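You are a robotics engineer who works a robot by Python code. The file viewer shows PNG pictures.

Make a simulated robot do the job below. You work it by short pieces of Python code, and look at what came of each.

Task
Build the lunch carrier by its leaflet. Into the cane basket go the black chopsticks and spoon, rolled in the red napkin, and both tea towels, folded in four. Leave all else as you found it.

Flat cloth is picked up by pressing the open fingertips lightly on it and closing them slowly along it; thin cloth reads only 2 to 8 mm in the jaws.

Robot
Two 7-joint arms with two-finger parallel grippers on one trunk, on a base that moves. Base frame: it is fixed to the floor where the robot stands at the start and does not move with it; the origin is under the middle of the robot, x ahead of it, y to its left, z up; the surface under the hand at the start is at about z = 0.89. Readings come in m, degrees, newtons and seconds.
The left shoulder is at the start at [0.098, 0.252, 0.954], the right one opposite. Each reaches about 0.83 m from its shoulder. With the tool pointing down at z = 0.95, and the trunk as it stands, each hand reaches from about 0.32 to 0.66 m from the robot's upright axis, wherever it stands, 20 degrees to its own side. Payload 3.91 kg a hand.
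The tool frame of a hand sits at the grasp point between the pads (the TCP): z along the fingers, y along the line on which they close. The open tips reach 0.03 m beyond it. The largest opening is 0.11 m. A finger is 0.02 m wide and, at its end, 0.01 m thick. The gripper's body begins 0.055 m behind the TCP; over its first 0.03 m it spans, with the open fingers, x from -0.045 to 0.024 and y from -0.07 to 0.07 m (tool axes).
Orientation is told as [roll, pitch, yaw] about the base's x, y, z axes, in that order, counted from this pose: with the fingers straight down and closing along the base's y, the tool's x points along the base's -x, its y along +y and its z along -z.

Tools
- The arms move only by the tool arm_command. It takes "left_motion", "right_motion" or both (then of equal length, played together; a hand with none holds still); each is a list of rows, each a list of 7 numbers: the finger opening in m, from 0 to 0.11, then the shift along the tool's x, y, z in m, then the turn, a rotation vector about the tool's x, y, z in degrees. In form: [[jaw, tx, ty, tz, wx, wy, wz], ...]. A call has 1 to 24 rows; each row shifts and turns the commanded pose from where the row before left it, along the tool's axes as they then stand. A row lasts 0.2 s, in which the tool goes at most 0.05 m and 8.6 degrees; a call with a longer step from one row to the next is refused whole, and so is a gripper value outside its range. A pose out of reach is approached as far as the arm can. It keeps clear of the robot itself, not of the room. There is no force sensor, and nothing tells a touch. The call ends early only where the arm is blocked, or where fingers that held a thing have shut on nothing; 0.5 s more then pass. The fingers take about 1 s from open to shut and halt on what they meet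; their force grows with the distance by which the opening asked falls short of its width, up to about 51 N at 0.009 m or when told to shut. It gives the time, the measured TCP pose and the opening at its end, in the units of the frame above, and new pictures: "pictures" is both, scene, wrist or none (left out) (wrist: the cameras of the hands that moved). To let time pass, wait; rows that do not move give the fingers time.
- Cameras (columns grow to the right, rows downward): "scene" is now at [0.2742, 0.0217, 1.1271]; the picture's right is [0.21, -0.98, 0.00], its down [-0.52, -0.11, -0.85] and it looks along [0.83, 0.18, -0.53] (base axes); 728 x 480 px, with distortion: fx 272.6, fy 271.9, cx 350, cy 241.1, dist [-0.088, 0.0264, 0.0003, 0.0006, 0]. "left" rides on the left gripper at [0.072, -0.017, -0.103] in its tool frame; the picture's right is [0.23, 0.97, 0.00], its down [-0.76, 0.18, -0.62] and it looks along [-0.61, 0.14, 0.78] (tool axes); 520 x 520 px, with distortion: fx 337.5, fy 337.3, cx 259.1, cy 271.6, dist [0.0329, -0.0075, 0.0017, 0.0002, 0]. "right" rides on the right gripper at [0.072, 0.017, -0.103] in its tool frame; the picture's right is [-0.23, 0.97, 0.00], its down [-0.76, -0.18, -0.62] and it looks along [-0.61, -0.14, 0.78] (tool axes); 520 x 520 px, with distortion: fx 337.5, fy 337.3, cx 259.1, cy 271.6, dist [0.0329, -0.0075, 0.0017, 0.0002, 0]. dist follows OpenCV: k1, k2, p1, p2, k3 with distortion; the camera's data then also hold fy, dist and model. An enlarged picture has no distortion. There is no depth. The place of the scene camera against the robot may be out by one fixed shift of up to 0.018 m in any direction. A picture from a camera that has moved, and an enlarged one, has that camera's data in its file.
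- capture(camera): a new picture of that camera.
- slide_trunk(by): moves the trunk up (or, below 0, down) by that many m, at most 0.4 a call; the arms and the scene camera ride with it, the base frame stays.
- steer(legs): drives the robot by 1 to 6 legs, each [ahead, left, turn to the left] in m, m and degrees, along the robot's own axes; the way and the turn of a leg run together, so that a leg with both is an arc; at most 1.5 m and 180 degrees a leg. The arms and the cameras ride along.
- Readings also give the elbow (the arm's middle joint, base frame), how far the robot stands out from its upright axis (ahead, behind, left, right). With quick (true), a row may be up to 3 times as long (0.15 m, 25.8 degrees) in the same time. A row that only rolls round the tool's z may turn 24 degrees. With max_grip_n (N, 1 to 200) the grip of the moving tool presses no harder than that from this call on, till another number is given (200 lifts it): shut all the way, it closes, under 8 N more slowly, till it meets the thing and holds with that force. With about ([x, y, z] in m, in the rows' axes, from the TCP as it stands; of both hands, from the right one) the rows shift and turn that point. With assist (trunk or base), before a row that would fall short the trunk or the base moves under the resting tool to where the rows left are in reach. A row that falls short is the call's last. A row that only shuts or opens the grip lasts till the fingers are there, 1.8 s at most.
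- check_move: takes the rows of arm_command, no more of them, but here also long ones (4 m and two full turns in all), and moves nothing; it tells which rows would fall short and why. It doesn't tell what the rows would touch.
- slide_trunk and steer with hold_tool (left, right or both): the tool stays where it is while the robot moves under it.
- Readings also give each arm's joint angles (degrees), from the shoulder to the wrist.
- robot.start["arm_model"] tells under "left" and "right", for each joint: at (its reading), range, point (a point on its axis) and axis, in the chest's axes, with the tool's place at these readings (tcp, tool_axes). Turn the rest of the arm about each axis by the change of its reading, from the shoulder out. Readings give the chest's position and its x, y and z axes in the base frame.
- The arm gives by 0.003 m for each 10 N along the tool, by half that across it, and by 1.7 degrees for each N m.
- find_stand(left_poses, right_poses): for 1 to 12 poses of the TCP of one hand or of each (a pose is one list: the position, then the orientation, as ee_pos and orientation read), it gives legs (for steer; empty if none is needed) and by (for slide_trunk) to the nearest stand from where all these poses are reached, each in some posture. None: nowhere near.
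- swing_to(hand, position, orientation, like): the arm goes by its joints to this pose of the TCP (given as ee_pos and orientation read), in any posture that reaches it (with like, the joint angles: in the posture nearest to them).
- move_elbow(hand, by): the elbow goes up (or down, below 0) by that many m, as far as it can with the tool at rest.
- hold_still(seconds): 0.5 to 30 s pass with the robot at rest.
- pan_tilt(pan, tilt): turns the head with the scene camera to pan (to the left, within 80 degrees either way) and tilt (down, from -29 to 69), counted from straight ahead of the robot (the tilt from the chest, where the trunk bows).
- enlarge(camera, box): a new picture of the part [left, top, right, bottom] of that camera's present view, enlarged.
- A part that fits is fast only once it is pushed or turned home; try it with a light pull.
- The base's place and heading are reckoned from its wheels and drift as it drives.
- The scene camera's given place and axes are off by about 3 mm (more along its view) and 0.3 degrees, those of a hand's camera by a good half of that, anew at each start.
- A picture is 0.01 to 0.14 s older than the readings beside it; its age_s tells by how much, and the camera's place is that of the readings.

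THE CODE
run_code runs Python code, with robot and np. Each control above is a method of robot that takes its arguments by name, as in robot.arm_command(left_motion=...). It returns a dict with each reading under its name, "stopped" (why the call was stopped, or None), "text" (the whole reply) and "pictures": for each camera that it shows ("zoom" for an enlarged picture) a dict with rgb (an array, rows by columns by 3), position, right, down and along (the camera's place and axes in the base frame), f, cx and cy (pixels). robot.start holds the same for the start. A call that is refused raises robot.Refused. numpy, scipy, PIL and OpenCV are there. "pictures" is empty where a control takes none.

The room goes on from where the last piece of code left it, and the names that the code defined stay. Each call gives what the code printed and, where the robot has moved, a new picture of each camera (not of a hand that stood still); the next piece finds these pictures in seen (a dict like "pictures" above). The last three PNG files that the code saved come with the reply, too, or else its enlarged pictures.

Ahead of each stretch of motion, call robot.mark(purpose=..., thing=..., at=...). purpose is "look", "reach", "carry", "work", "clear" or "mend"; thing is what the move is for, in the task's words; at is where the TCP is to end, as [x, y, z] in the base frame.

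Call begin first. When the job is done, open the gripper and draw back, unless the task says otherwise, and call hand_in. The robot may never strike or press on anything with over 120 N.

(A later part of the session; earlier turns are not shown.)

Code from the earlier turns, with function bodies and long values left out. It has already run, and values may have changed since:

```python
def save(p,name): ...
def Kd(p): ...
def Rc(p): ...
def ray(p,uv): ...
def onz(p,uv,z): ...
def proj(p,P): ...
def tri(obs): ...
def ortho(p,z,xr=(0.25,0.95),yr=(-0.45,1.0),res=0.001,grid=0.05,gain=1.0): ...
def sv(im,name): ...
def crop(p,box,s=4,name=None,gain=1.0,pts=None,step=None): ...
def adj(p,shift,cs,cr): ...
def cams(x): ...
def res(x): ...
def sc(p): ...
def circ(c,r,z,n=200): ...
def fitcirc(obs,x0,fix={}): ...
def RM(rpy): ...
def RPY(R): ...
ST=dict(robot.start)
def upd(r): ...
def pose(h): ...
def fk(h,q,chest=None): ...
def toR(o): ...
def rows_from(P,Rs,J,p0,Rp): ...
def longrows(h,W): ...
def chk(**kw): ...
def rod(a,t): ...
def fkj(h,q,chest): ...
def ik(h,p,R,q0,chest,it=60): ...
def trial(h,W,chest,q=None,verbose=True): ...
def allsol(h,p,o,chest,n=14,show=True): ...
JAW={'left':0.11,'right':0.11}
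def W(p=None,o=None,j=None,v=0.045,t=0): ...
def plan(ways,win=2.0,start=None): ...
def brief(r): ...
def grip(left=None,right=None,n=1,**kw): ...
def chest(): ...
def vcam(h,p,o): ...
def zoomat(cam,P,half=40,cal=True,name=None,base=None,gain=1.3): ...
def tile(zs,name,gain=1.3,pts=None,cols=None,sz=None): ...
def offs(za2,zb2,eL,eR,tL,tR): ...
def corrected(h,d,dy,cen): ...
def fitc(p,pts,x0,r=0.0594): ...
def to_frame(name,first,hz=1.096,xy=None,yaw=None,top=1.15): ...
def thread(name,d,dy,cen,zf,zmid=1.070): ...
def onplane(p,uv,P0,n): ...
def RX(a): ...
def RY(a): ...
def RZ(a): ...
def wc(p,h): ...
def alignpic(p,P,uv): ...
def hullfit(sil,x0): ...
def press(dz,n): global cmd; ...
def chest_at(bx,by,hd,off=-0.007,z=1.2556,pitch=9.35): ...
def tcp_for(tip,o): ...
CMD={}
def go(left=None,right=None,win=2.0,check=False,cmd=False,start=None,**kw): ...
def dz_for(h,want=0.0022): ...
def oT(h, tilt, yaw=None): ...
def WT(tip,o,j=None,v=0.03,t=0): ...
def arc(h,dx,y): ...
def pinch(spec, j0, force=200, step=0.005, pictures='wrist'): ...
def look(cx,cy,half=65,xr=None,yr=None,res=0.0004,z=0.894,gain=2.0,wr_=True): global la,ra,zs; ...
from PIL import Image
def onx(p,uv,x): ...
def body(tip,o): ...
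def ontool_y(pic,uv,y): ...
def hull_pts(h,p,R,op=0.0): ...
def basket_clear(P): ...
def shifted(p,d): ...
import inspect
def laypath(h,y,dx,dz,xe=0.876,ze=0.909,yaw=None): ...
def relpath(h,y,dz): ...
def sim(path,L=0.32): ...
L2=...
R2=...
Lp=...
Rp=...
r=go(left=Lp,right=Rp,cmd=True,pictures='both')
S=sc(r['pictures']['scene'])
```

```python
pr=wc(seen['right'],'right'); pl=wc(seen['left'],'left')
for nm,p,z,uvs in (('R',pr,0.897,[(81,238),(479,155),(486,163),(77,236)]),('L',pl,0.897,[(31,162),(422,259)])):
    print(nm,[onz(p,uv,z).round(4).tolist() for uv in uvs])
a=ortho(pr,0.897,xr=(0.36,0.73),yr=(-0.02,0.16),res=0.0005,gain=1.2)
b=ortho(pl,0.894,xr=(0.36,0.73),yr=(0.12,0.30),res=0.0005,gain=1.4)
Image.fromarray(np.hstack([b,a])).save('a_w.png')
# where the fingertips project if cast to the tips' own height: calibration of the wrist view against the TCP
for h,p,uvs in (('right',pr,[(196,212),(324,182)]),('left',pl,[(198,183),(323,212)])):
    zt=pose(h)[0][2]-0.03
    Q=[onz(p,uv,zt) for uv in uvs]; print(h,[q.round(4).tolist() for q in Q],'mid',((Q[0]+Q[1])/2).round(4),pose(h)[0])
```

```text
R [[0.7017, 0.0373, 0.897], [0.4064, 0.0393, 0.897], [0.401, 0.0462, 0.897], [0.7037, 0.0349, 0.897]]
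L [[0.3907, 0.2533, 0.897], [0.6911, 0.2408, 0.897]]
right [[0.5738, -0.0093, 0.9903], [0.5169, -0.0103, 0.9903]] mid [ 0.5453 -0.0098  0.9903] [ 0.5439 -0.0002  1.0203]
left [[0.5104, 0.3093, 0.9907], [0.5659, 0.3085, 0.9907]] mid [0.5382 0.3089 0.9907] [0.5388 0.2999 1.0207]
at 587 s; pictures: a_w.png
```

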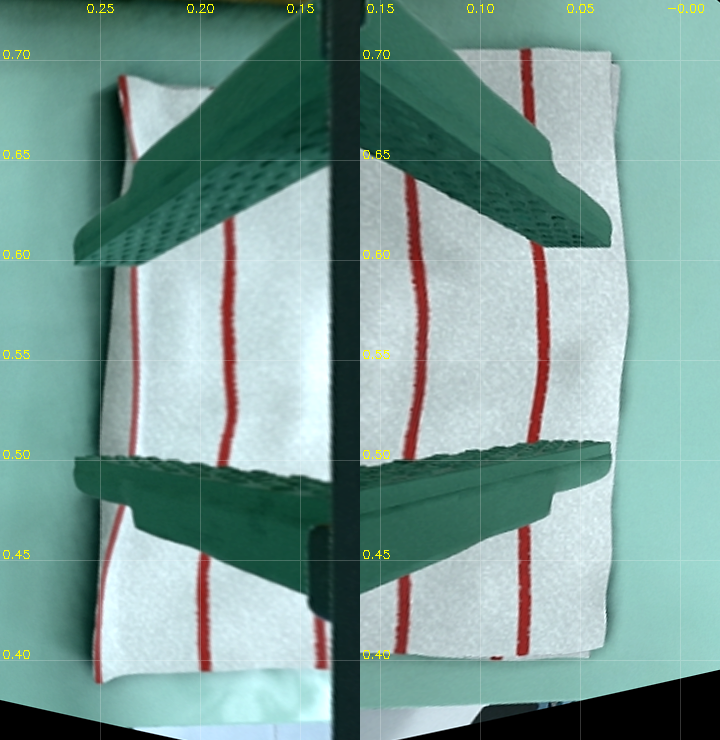

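```python
robot.mark(purpose='reach',thing='white tea towel',at=[0.543,0.226,0.921])
r=go(left=[W([0.543,0.232,0.965],[0,0,-90],0.058,0.04),W([0.543,0.226,0.935],[0,0,-90],0.058,0.02),W([0.543,0.226,0.9195],[0,0,-90],0.058,0.008)],
     right=[W([0.549,0.056,0.968],[0,0,90],0.058,0.04),W([0.549,0.062,0.939],[0,0,90],0.058,0.02),W([0.549,0.062,0.9246],[0,0,90],0.058,0.008)],cmd=True,pictures='wrist')
dl,dr=dz_for('left',0.0026),dz_for('right',0.0026); print(dl,dr)
Image.fromarray(np.hstack([r['pictures']['left']['rgb'],r['pictures']['right']['rgb']])).save('a_w.png')
robot.mark(purpose='work',thing='white tea towel',at=[0.543,0.226,0.921])
if max(abs(dl),abs(dr))<0.0029:
    r=pinch({'left':([0,0,0],dl),'right':([0,0,0],dr)},0.058,step=0.0075,pictures='both')
```

```text
t 589.0 stopped None
 left [0.5414, 0.2254, 0.9215] [0.0, -0.1, -89.9] gap 0.0574 q [101, 14, -117, 94, 90, -63, -11]
 right [0.5486, 0.0623, 0.927] [-0.5, -0.3, 89.8] gap 0.0576 q [89, 31, -101, 101, 78, -76, -17] left joints allow a turn about the tool's z of: [160.0, -180.0] right joints allow a turn about the tool's z of: [190.0, -150.0]
  lag left [-0.0016 -0.0006  0.002 ]
  lag right [-0.0004  0.0003  0.0024]
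-0.0005999999999998871 -0.0002000000000002642
t 597.2 stopped None
 left [0.5418, 0.2245, 0.9215] [0.2, -0.4, -90.2] gap 0.0032 q [101, 14, -117, 94, 90, -63, -11]
 right [0.5487, 0.0633, 0.9271] [-0.3, -0.3, 90.2] gap 0.0056 q [89, 31, -101, 101, 78, -76, -18] left joints allow a turn about the tool's z of: [160.0, -180.0] right joints allow a turn about the tool's z of: [190.0, -150.0]
  lag left [-0.0012 -0.0015  0.0026]
  lag right [-0.0003  0.0013  0.0027]
at 597 s; pictures: scene, right, left, a_w.png
```

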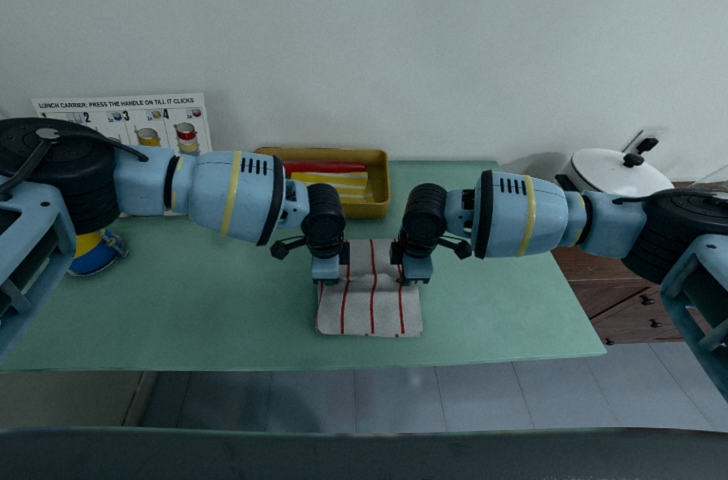

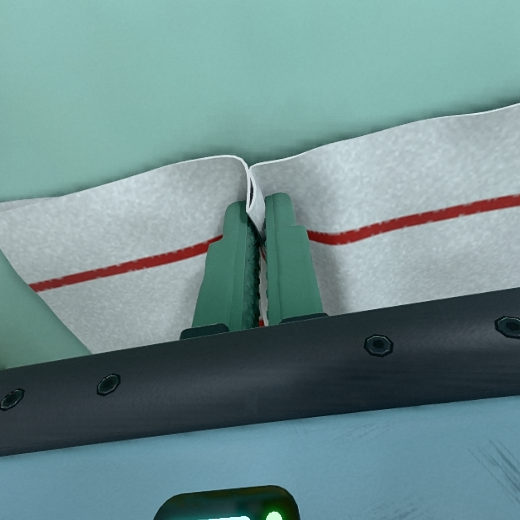

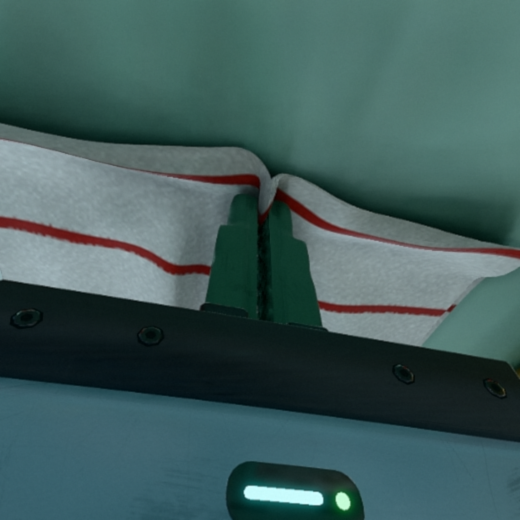

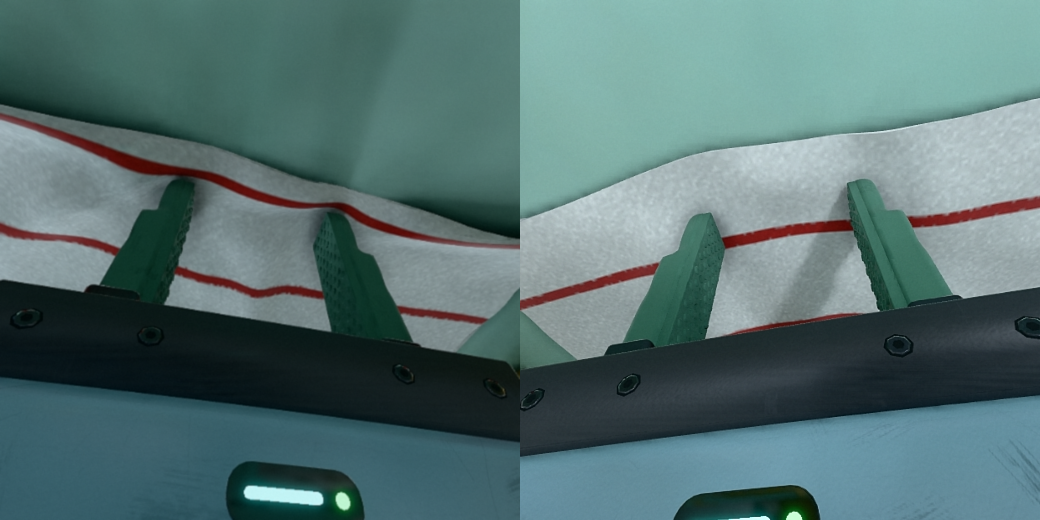

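```python
r=robot.capture(camera='scene'); print(r['text'][:300]); S=sc(r['pictures']['scene'])
Image.fromarray(ortho(S,0.893,xr=(0.35,0.80),yr=(-0.1,0.40),res=0.0005,gain=1.4)).save('a_ortho.png')
z1=robot.enlarge(camera='left',box=[180,120,350,290])['pictures']['zoom']
z2=robot.enlarge(camera='right',box=[170,120,340,290])['pictures']['zoom']
Image.fromarray(np.hstack([np.clip(z1['rgb']*1.7,0,255).astype(np.uint8),np.clip(z2['rgb']*1.2,0,255).astype(np.uint8)])).save('z1.png')
print(pose('left')[0],pose('right')[0],CMD['left'][0],CMD['right'][0],JAW)
```

```text
taken
[0.5418 0.2245 0.9215] [0.5487 0.0633 0.9271] [0.543  0.226  0.9189] [0.549  0.062  0.9244] {'left': 0.0, 'right': 0.0}
at 597 s; pictures: a_ortho.png, z1.png
```

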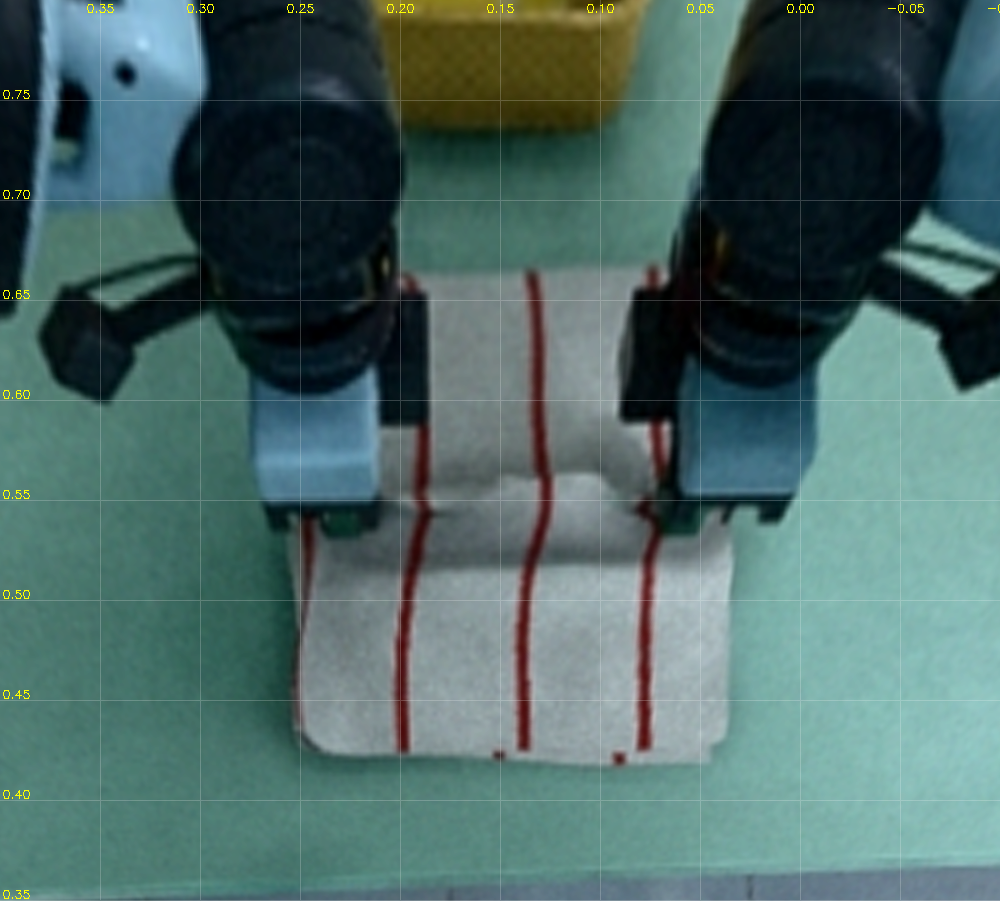

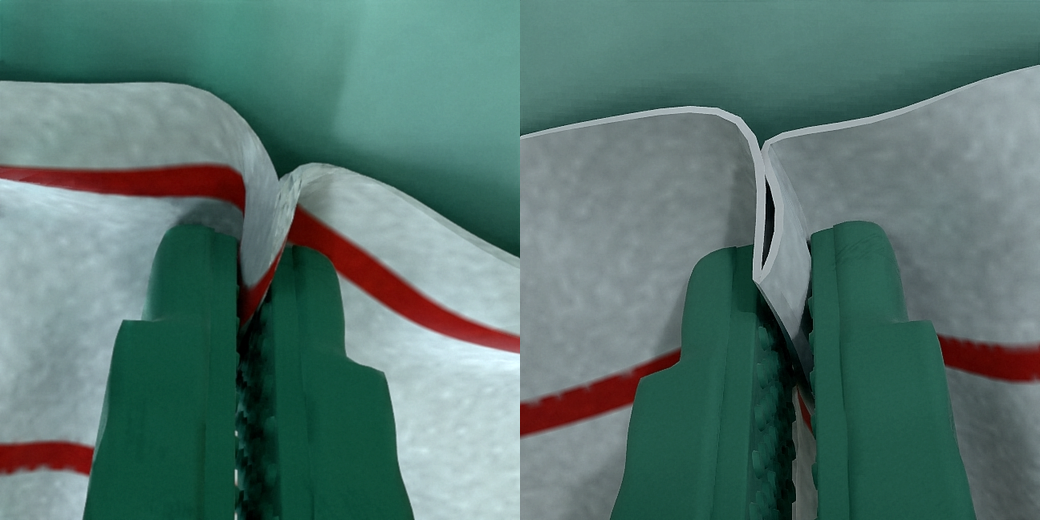

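```python
robot.mark(purpose='carry',thing='white tea towel',at=[0.57,0.332,1.135])
Lp=[W([0.543,0.226,0.98],[0,0,-90],0.0,0.018),W([0.545,0.228,1.06],[0,0,-90],0.0,0.022),W([0.56,0.27,1.115],[0,0,-91],0.0,0.028),W([0.575,0.332,1.125],[0,0,-92],0.0,0.028)]
Rp=[W([0.549,0.063,0.985],[0,0,90],0.0,0.018),W([0.550,0.065,1.065],[0,0,90],0.0,0.022),W([0.562,0.107,1.12],[0,0,89],0.0,0.028),W([0.575,0.169,1.13],[0,0,88],0.0,0.028)]
go(left=Lp,right=Rp,check=True,cmd=True)
r=go(left=Lp,right=Rp,cmd=True,pictures='both')
```

```text
14 rows; every row is in reach
t 600.7 stopped None
 left [0.5738, 0.3314, 1.1256] [0.0, 0.1, -92.1] gap 0.0032 q [120, 32, -107, 100, 106, -82, -29]
 right [0.5743, 0.1695, 1.1295] [0.0, 0.1, 87.9] gap 0.0054 q [107, 14, -89, 87, 98, -93, -14] left joints allow a turn about the tool's z of: [140.0, -220.0] right joints allow a turn about the tool's z of: [190.0, -150.0]
  lag left [-0.0012 -0.0006  0.0006]
  lag right [-0.0007  0.0005 -0.0005]
at 601 s; pictures: scene, right, left
```

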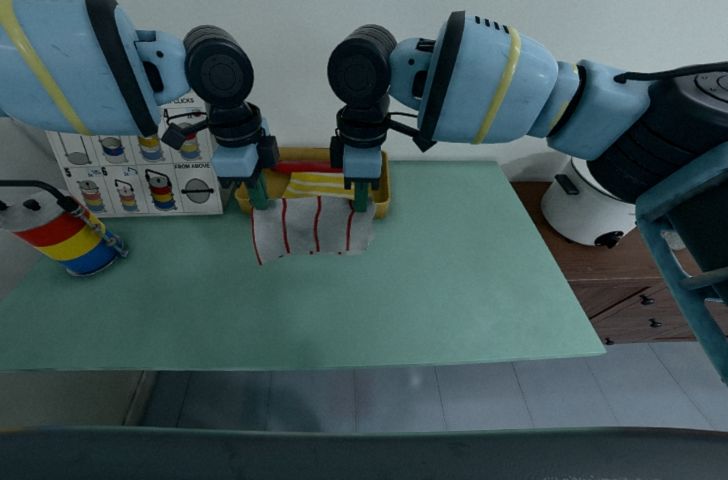

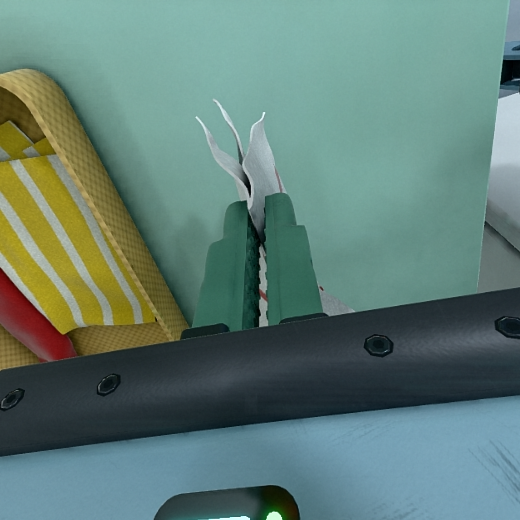

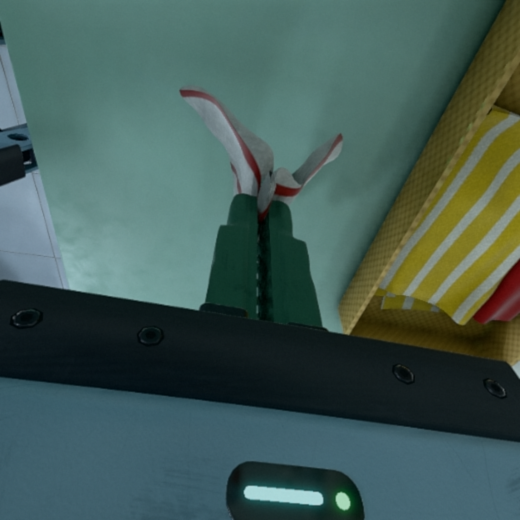

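```python
pl=wc(seen['left'],'left'); pr=wc(seen['right'],'right'); S=sc(seen['scene'])
def onsph(p,uv,c,rad):
    o,v=ray(p,uv); v=v/np.linalg.norm(v); b=(c-o)@v; d=b*b-((c-o)@(c-o)-rad*rad)
    return o+v*(b+np.sqrt(max(d,0)))
cl=pose('left')[0]+[0,0.022,-0.03]; cr=pose('right')[0]+[0,-0.025,-0.03]
for uv in ((181,92),(341,136)): print('L',onsph(pl,uv,cl,0.118).round(3))
for uv in ((196,117),(214,99),(264,113)): print('R',onsph(pr,uv,cr,0.118).round(3))
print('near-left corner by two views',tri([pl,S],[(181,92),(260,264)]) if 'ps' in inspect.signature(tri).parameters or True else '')
```

```text
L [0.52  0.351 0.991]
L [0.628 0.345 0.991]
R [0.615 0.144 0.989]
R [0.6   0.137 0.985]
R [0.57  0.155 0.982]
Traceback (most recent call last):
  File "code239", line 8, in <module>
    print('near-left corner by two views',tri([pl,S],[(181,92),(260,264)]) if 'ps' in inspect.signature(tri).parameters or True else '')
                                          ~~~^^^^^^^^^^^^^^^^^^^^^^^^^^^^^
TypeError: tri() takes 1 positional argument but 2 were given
at 601 s; pictures: none, as the robot has not moved
```

```python
robot.mark(purpose='carry',thing='white tea towel',at=[0.657,0.333,1.126])
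r=upd(robot.steer(legs=[[0.083,0.003,0]])); brief(r); print([l for l in r['text'].split('\n') if 'heading' in l])
CMD['left']=pose('left'); CMD['right']=pose('right')
def laypath2(h,y,dx,dz):
    yaw=-92 if h=='left' else 88
    pts=[((0.655,1.05),0,0.025),((0.675,1.03),2,0.02),((0.75,1.025),8,0.025),((0.80,1.0),13,0.02),((0.848,0.957),18,0.017),((0.874,0.924),20,0.012)]
    return [WT([x+dx,y,z+dz],oT(h,t,yaw),0.0,v) for (x,z),t,v in pts]
Lp=laypath2('left',0.332,0.002,0.0); Rp=laypath2('right',0.169,0.002,0.004)
go(left=Lp,right=Rp,check=True,cmd=True)
S=sc(r['pictures']['scene'])
Image.fromarray(ortho(S,0.897,xr=(0.6,1.02),yr=(-0.05,0.6),res=0.0006,gain=1.3)).save('a_ortho.png')
```

```text
t 603.3 stopped None
 left [0.6543, 0.3359, 1.1268] [0.0, 0.0, -92.0] gap 0.0032 q [120, 32, -107, 100, 106, -82, -29]
 right [0.6543, 0.1738, 1.1307] [0.0, 0.1, 87.9] gap 0.0054 q [107, 14, -89, 87, 98, -93, -14]
['robot x, y, heading: [0.2054, 0.1889, 0.5]']
19 rows; every row is in reach
at 604 s; pictures: scene, right, left, a_ortho.png
```

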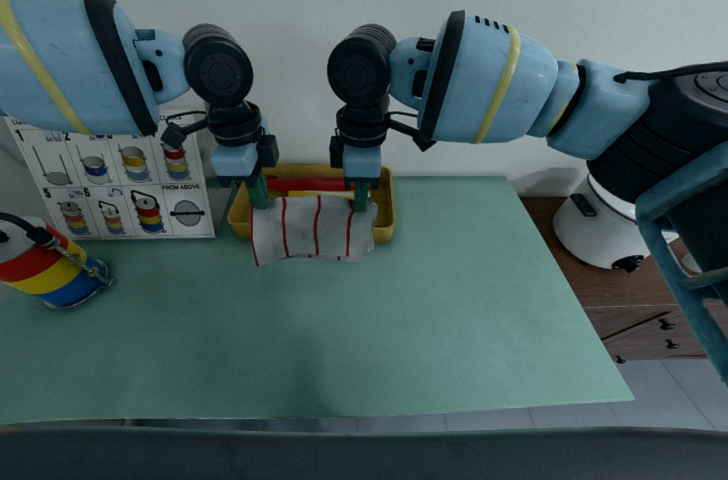

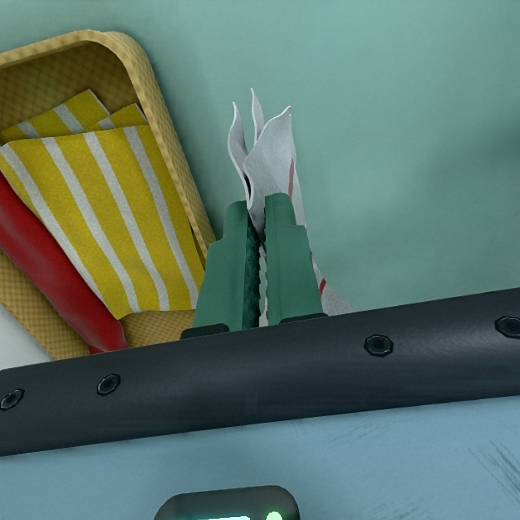

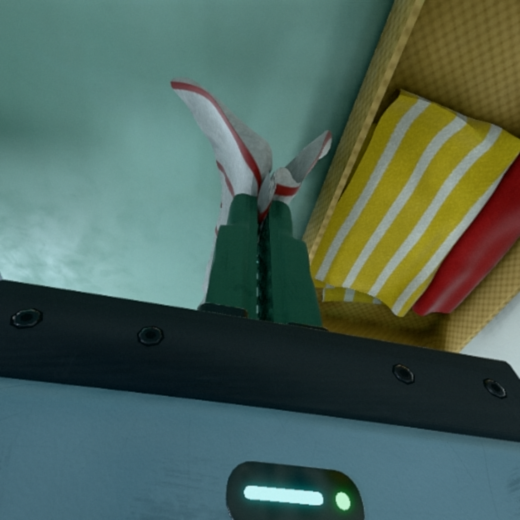

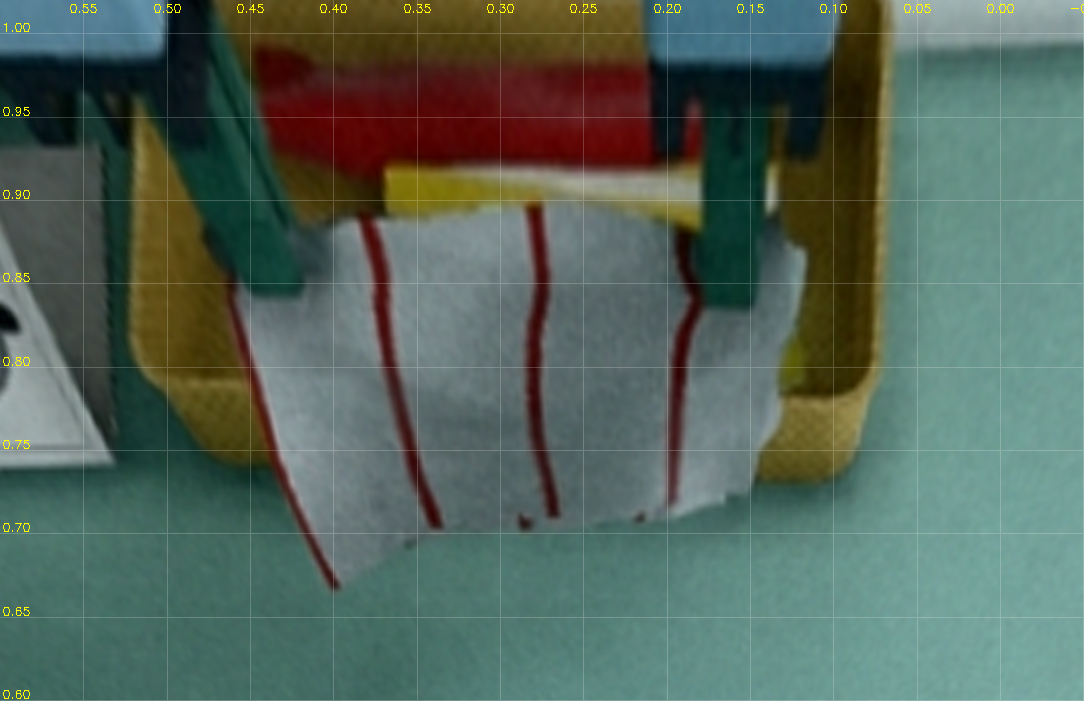

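```python
robot.mark(purpose='carry',thing='white tea towel',at=[0.866,0.332,0.952])
r=go(left=Lp,right=Rp,cmd=True,pictures='both')
z=robot.enlarge(camera='scene',box=[220,150,400,260])['pictures']['zoom']; Image.fromarray(np.clip(z['rgb']*1.5,0,255).astype(np.uint8)).save('z1.png')
```

```text
t 609.1 stopped None
 left [0.8668, 0.3318, 0.952] [19.9, 0.3, -92.1] gap 0.0032 q [95, 10, -110, 46, 89, -56, -52]
 right [0.8663, 0.1693, 0.9556] [-19.7, -0.8, 88.4] gap 0.0054 q [88, -13, -94, 16, 78, -62, -54] left joints allow a turn about the tool's z of: [120.0, -220.0] right joints allow a turn about the tool's z of: [230.0, -120.0]
  lag left [ 0.0011 -0.0002 -0.0002]
  lag right [ 0.0006  0.0003 -0.0006]
at 609 s; pictures: scene, right, left, z1.png
```

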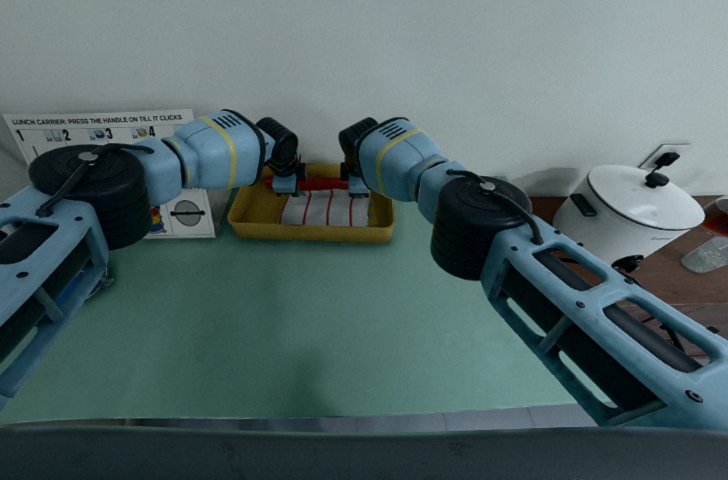

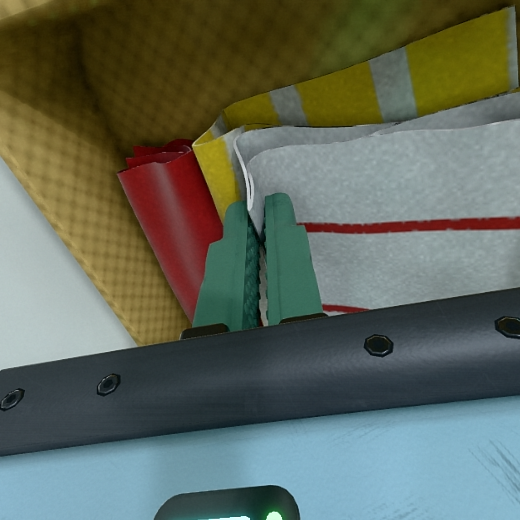

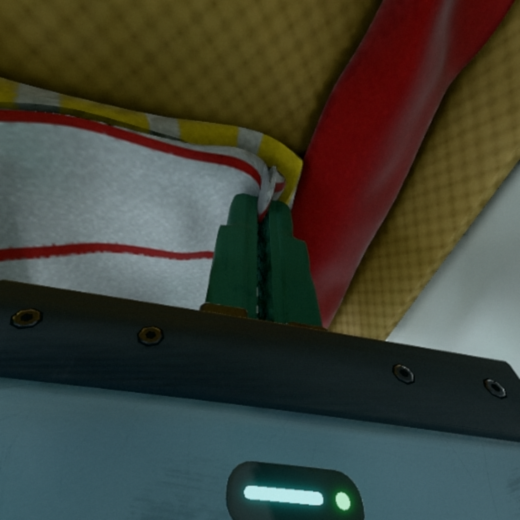

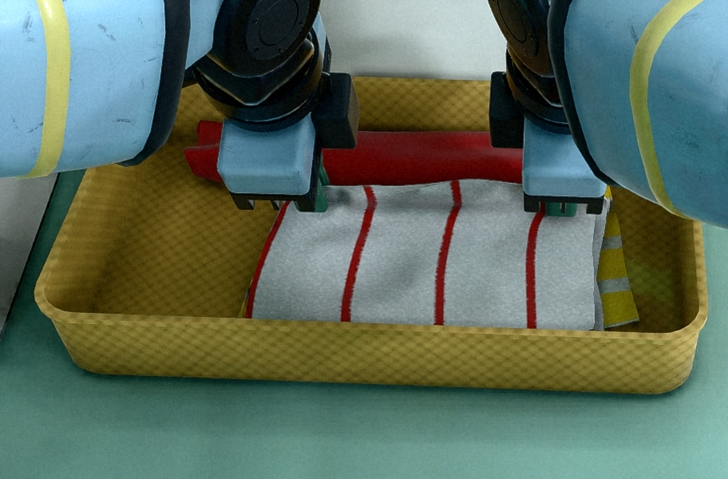

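```python
robot.mark(purpose='clear',thing='white tea towel',at=[0.76,0.36,1.08])
def relpath2(h,y,dz,end):
    yaw=-92 if h=='left' else 88
    return [WT([0.877,y,0.925+dz],oT(h,21,yaw),0.024,0.004,t=3),WT([0.890,y,0.943+dz],oT(h,23,yaw),0.024,0.010),WT([0.882,y,1.0+dz],oT(h,21,yaw),0.03,0.025),W(end,[0,0,-90 if h=='left' else 90],0.045,0.04)]
Lp=relpath2('left',0.332,0,[0.765,0.365,1.08]); Rp=relpath2('right',0.169,0.004,[0.775,0.105,1.07])
go(left=Lp,right=Rp,check=True,cmd=True)
r=go(left=Lp,right=Rp,cmd=True,pictures='both')
pr=wc(r['pictures']['right'],'right'); pl=wc(r['pictures']['left'],'left')
a=ortho(pr,0.910,xr=(0.70,0.98),yr=(0.07,0.45),res=0.0006,gain=1.3)
b=ortho(pl,0.915,xr=(0.70,0.98),yr=(0.07,0.45),res=0.0006,gain=1.5)
Image.fromarray(np.hstack([b,a])).save('a_w.png')
z=robot.enlarge(camera='scene',box=[220,150,400,260])['pictures']['zoom']; Image.fromarray(np.clip(z['rgb']*1.5,0,255).astype(np.uint8)).save('z1.png')
```

```text
13 rows; every row is in reach
t 612.3 stopped None
 left [0.7658, 0.3655, 1.0797] [0.2, -0.1, -90.2] gap 0.0439 q [110, 24, -107, 70, 104, -82, -47]
 right [0.7762, 0.1048, 1.0695] [-0.1, 0.0, 90.1] gap 0.0437 q [100, 12, -91, 60, 91, -90, -42] left joints allow a turn about the tool's z of: [120.0, -230.0] right joints allow a turn about the tool's z of: [210.0, -130.0]
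  lag left [ 0.0008  0.0005 -0.0003]
  lag right [ 0.0012 -0.0002 -0.0005]
at 612 s; pictures: scene, right, left, a_w.png, z1.png
```

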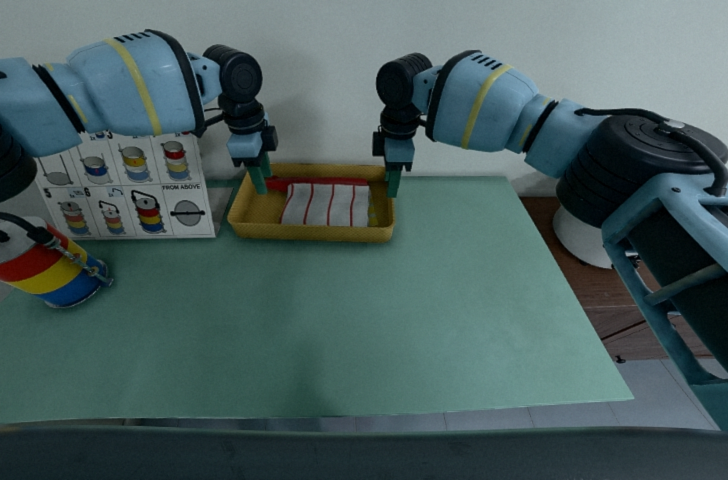

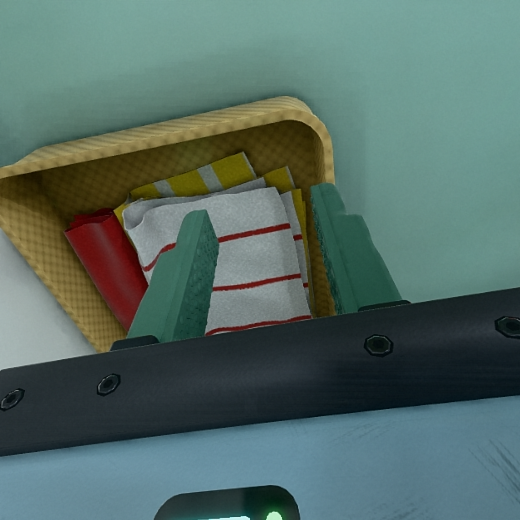

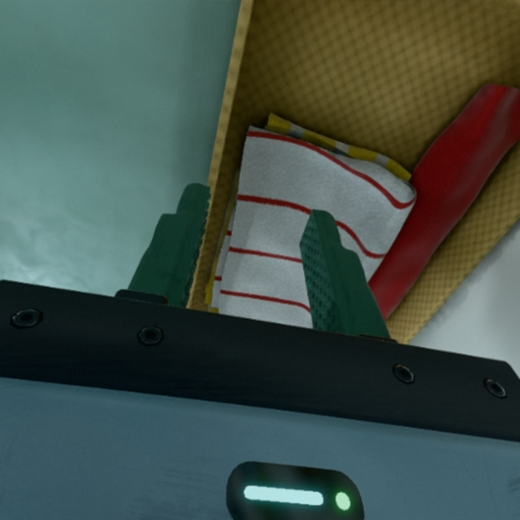

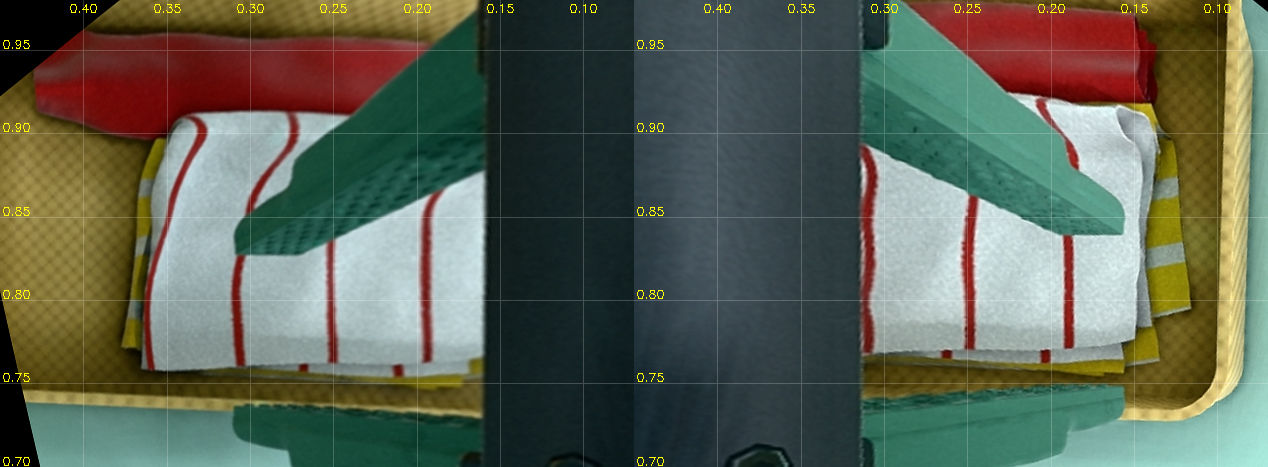

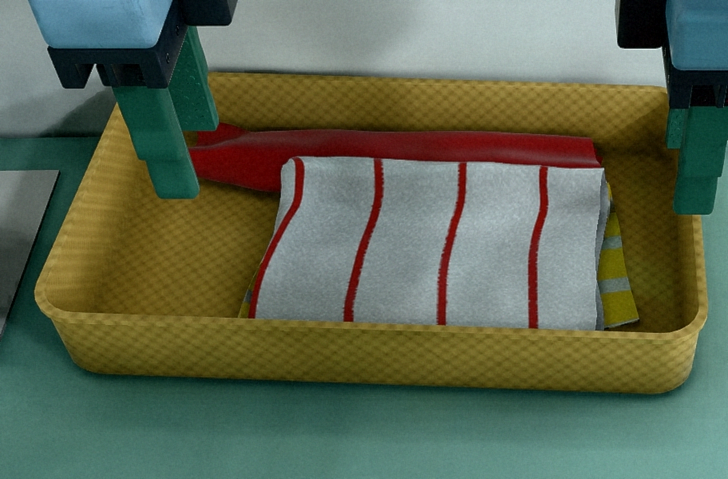

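```python
import linecache
ks=[k for k in linecache.cache if k.startswith('code')]
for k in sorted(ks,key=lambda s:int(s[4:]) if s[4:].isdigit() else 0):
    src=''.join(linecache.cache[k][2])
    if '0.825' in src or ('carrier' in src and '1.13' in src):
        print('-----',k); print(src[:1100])
z=robot.enlarge(camera='scene',box=[0,180,180,330])['pictures']['zoom']; Image.fromarray(np.clip(z['rgb']*1.5,0,255).astype(np.uint8)).save('z1.png')
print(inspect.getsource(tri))
```

```text
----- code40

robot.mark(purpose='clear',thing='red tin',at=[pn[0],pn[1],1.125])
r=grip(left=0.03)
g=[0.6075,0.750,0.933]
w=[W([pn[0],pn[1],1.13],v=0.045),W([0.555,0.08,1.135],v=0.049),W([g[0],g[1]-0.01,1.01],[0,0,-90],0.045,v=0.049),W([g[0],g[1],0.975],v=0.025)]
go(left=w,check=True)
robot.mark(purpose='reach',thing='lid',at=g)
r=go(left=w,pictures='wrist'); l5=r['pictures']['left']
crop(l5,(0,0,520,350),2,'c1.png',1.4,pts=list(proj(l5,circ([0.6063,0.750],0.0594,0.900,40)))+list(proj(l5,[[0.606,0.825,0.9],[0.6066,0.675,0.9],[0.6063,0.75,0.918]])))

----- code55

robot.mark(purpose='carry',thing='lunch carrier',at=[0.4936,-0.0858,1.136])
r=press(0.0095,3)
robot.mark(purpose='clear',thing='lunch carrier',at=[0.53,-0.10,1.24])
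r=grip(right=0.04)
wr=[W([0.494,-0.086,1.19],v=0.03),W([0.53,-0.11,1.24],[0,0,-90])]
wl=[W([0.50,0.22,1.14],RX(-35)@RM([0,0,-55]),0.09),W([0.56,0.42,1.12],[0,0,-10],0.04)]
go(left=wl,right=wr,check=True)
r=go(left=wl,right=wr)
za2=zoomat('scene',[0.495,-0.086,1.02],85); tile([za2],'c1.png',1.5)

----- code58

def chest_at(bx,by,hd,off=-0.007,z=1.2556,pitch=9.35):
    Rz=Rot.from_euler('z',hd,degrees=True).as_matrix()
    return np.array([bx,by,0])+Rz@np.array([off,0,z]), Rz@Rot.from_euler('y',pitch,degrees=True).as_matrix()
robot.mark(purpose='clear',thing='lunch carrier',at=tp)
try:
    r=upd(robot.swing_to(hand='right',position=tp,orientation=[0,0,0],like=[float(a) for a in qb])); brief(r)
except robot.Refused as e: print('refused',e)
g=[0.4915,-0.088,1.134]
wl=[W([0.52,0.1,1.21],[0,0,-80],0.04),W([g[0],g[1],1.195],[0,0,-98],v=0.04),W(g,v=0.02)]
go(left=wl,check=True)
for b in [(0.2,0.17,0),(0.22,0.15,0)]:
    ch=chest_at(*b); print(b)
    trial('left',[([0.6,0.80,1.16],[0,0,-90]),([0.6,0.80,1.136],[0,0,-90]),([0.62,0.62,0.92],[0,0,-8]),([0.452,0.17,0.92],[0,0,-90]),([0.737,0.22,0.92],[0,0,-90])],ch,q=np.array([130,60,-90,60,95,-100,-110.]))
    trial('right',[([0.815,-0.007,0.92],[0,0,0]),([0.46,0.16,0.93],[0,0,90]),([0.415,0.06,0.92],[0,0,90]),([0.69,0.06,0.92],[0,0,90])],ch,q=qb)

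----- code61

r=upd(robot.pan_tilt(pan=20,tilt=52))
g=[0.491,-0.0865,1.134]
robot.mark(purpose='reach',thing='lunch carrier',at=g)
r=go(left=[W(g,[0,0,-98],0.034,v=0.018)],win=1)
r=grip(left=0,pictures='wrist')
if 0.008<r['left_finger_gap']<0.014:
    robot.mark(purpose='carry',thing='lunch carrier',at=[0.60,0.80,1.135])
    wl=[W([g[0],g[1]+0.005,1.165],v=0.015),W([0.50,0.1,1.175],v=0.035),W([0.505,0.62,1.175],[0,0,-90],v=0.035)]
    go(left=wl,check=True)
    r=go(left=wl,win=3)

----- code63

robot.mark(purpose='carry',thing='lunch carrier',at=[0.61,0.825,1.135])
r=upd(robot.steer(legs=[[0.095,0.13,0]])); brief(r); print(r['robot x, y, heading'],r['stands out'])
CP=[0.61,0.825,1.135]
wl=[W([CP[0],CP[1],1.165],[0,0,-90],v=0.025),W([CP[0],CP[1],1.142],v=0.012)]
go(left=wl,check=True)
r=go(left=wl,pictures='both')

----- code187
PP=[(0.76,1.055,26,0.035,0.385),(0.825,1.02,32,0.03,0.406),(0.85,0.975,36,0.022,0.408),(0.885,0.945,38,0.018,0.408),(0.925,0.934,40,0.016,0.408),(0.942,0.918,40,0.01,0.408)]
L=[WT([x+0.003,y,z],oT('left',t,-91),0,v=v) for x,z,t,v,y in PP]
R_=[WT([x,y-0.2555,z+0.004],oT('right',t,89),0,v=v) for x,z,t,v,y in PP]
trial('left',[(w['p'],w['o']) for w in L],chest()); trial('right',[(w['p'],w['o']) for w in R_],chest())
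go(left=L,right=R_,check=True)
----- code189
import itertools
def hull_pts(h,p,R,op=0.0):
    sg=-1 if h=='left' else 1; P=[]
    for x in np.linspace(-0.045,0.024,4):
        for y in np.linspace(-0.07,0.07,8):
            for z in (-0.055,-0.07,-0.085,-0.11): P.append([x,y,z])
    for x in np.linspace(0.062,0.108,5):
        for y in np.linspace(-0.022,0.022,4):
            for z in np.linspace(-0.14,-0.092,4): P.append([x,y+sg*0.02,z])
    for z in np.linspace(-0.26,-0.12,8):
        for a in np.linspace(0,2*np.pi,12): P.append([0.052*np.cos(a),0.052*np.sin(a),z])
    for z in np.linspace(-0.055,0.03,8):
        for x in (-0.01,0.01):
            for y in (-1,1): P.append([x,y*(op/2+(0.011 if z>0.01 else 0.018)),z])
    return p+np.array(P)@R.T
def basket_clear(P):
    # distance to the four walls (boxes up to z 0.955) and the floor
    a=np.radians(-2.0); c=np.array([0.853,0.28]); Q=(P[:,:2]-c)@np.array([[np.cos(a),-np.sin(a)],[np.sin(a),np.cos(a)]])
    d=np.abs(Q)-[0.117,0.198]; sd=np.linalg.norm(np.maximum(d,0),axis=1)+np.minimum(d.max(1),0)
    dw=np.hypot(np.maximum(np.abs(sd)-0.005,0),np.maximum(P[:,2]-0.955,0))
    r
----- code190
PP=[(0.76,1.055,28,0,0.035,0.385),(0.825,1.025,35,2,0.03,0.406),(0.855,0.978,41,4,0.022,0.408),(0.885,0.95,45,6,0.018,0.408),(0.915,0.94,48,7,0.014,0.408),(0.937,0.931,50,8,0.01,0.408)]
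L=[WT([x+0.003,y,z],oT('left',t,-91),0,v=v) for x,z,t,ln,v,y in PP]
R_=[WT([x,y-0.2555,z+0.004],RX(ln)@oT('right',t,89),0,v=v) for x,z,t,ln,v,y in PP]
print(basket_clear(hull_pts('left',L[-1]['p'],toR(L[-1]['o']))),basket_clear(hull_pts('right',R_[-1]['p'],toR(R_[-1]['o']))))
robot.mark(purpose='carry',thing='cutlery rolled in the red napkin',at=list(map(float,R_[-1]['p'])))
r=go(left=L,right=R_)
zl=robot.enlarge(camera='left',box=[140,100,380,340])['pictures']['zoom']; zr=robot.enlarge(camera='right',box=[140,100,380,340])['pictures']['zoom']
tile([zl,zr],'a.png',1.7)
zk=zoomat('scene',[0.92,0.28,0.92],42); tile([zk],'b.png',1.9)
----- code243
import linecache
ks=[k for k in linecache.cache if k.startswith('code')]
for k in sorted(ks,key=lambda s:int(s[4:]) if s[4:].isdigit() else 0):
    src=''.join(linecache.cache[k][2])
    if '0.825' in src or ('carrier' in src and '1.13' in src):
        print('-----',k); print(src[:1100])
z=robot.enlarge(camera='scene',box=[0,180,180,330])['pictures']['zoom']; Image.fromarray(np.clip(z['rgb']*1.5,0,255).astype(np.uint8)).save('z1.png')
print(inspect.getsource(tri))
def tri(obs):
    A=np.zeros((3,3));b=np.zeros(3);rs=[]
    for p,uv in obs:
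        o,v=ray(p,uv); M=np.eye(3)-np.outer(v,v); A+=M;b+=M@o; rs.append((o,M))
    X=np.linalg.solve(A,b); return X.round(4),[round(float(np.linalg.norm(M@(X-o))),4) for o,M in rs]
at 612 s; pictures: z1.png
```

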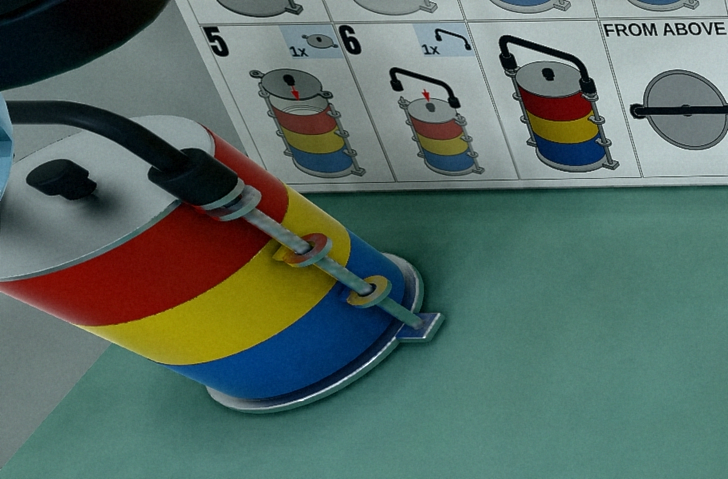

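```python
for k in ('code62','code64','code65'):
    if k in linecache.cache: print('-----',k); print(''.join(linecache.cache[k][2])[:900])
print(ST['robot x, y, heading'] if 'robot x, y, heading' in ST else '')
ch=chest()
print('pick'); trial('left',[([0.68,0.50,1.16],[0,0,-90]),([0.615,0.70,1.20],[0,0,-90]),([0.61,0.825,1.19],[0,0,-90]),([0.61,0.825,1.135],[0,0,-90]),([0.61,0.825,1.165],[0,0,-90]),([0.60,0.6,1.165],[0,0,-90]),([0.60,0.3,1.165],[0,0,-95]),([0.59,0.10,1.165],[0,0,-98])],ch)
for b in ((0.15,0.02,0),(0.16,0.0,0),(0.205,0.0,0)):
    print(b); trial('left',[([0.55,0.1,1.165],[0,0,-98]),([0.491,-0.0865,1.165],[0,0,-98]),([0.491,-0.0865,1.134],[0,0,-98]),([0.491,-0.0865,1.20],[0,0,-98])],chest_at(*b),q=np.array([120,20,-100,90,105,-85,-10.]))
```

```text
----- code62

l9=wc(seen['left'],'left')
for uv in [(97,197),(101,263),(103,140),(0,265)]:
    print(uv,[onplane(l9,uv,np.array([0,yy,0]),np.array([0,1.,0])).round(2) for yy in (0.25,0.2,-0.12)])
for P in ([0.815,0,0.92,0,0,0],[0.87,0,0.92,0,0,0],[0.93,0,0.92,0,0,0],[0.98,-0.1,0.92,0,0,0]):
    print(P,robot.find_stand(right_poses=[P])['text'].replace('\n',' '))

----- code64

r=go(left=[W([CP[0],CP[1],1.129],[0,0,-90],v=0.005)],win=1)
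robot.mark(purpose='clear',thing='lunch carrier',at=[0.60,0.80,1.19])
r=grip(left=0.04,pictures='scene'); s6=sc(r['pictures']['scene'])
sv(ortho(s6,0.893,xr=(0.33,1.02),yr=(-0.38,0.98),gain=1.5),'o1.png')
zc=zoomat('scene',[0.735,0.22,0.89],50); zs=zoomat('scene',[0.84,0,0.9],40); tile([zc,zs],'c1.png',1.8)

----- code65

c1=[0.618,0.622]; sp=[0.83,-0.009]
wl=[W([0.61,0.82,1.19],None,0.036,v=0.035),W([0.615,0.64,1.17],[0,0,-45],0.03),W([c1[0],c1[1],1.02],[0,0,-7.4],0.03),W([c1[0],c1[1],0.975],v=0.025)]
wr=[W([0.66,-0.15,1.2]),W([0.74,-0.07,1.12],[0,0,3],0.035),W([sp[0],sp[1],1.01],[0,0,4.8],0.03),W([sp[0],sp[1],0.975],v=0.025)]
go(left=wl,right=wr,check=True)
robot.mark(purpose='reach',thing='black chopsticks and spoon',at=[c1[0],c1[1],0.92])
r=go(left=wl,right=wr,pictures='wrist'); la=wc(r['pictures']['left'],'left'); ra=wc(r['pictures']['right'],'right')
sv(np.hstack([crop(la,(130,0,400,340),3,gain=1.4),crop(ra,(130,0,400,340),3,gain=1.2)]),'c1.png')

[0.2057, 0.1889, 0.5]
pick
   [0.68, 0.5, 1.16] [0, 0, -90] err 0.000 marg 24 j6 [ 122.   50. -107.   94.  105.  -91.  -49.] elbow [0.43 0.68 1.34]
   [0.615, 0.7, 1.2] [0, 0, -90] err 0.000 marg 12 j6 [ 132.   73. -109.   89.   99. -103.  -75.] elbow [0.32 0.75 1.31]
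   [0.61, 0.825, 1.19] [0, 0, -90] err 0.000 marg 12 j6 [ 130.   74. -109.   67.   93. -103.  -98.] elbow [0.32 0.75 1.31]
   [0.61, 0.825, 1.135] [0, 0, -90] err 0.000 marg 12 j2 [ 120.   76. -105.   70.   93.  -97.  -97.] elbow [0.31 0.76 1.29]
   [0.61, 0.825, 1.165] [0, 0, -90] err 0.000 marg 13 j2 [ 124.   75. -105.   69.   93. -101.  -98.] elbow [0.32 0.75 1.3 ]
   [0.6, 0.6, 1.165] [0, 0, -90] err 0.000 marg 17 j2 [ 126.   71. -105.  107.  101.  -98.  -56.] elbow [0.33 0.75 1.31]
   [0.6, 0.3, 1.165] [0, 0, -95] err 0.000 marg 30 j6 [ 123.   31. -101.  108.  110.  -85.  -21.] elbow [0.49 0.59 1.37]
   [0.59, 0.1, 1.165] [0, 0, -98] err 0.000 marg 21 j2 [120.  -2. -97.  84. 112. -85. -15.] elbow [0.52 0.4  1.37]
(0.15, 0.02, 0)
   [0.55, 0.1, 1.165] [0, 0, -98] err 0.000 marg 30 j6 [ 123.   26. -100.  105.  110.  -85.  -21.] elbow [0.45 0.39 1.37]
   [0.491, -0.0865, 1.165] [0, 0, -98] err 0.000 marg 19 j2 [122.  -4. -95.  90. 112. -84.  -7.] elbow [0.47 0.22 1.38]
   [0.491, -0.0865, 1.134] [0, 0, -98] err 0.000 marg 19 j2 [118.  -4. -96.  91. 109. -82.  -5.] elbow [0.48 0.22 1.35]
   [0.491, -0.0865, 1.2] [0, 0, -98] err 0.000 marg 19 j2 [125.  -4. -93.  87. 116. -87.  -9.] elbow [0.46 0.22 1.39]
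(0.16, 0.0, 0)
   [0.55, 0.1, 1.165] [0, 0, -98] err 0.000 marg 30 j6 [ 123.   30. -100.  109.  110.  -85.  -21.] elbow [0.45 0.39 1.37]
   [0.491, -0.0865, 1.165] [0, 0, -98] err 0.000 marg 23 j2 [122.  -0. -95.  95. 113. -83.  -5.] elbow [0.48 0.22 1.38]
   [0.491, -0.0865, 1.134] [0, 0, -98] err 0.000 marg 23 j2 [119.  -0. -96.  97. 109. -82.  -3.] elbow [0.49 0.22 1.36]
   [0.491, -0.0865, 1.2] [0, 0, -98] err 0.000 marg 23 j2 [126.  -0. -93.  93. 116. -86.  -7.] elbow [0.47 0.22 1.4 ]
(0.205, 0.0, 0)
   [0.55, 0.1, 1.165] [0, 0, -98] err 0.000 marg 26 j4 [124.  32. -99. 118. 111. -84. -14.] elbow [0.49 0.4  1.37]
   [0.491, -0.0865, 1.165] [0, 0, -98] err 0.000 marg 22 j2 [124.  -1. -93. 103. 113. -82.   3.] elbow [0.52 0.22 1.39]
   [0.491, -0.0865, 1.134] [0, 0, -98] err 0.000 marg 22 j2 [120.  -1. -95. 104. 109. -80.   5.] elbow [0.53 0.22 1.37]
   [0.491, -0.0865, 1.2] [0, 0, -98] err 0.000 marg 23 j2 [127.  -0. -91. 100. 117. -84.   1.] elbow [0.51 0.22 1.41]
at 612 s; pictures: none, as the robot has not moved
```

```python
Z=sc(z); print('near rod foot',onz(Z,(420,322),0.897).round(3))
robot.mark(purpose='reach',thing='lunch carrier',at=[0.61,0.825,1.131])
Lp=[W([0.66,0.56,1.19],[0,0,-90],0.04,0.045),W([0.613,0.78,1.195],[0,0,-90],0.04,0.045),W([0.61,0.825,1.18],[0,0,-90],0.04,0.025)]
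Rp=[W([0.69,-0.04,1.10],[0,0,60],0.05,0.045),W([0.61,-0.16,1.10],[0,0,25],0.05,0.045),W([0.60,-0.17,1.10],[0,0,20],0.05,0.025)]
go(left=Lp,right=Rp,check=True,cmd=True)
r=go(left=Lp,right=Rp,cmd=True,pictures='both')
pl=wc(r['pictures']['left'],'left')
crop(pl,(0,0,520,400),2,'c1.png',1.5,pts=list(proj(pl,[[0.61,y,1.128] for y in np.linspace(0.77,0.88,12)])))
```

```text
near rod foot [0.607 0.751 0.897]
15 rows; every row is in reach
t 615.8 stopped None
 left [0.6119, 0.8255, 1.1791] [0.0, 0.0, -90.1] gap 0.0409 q [127, 74, -108, 67, 93, -102, -98]
 right [0.6015, -0.1702, 1.0988] [-0.2, 0.0, 20.2] gap 0.0496 q [105, 69, -92, 113, 94, -93, 24] left joints allow a turn about the tool's z of: [70.0, -270.0] right joints allow a turn about the tool's z of: [140.0, -190.0]
  lag left [ 0.0019  0.0005 -0.0009]
  lag right [ 0.0015 -0.0002 -0.0012]
at 616 s; pictures: scene, right, left, c1.png
```

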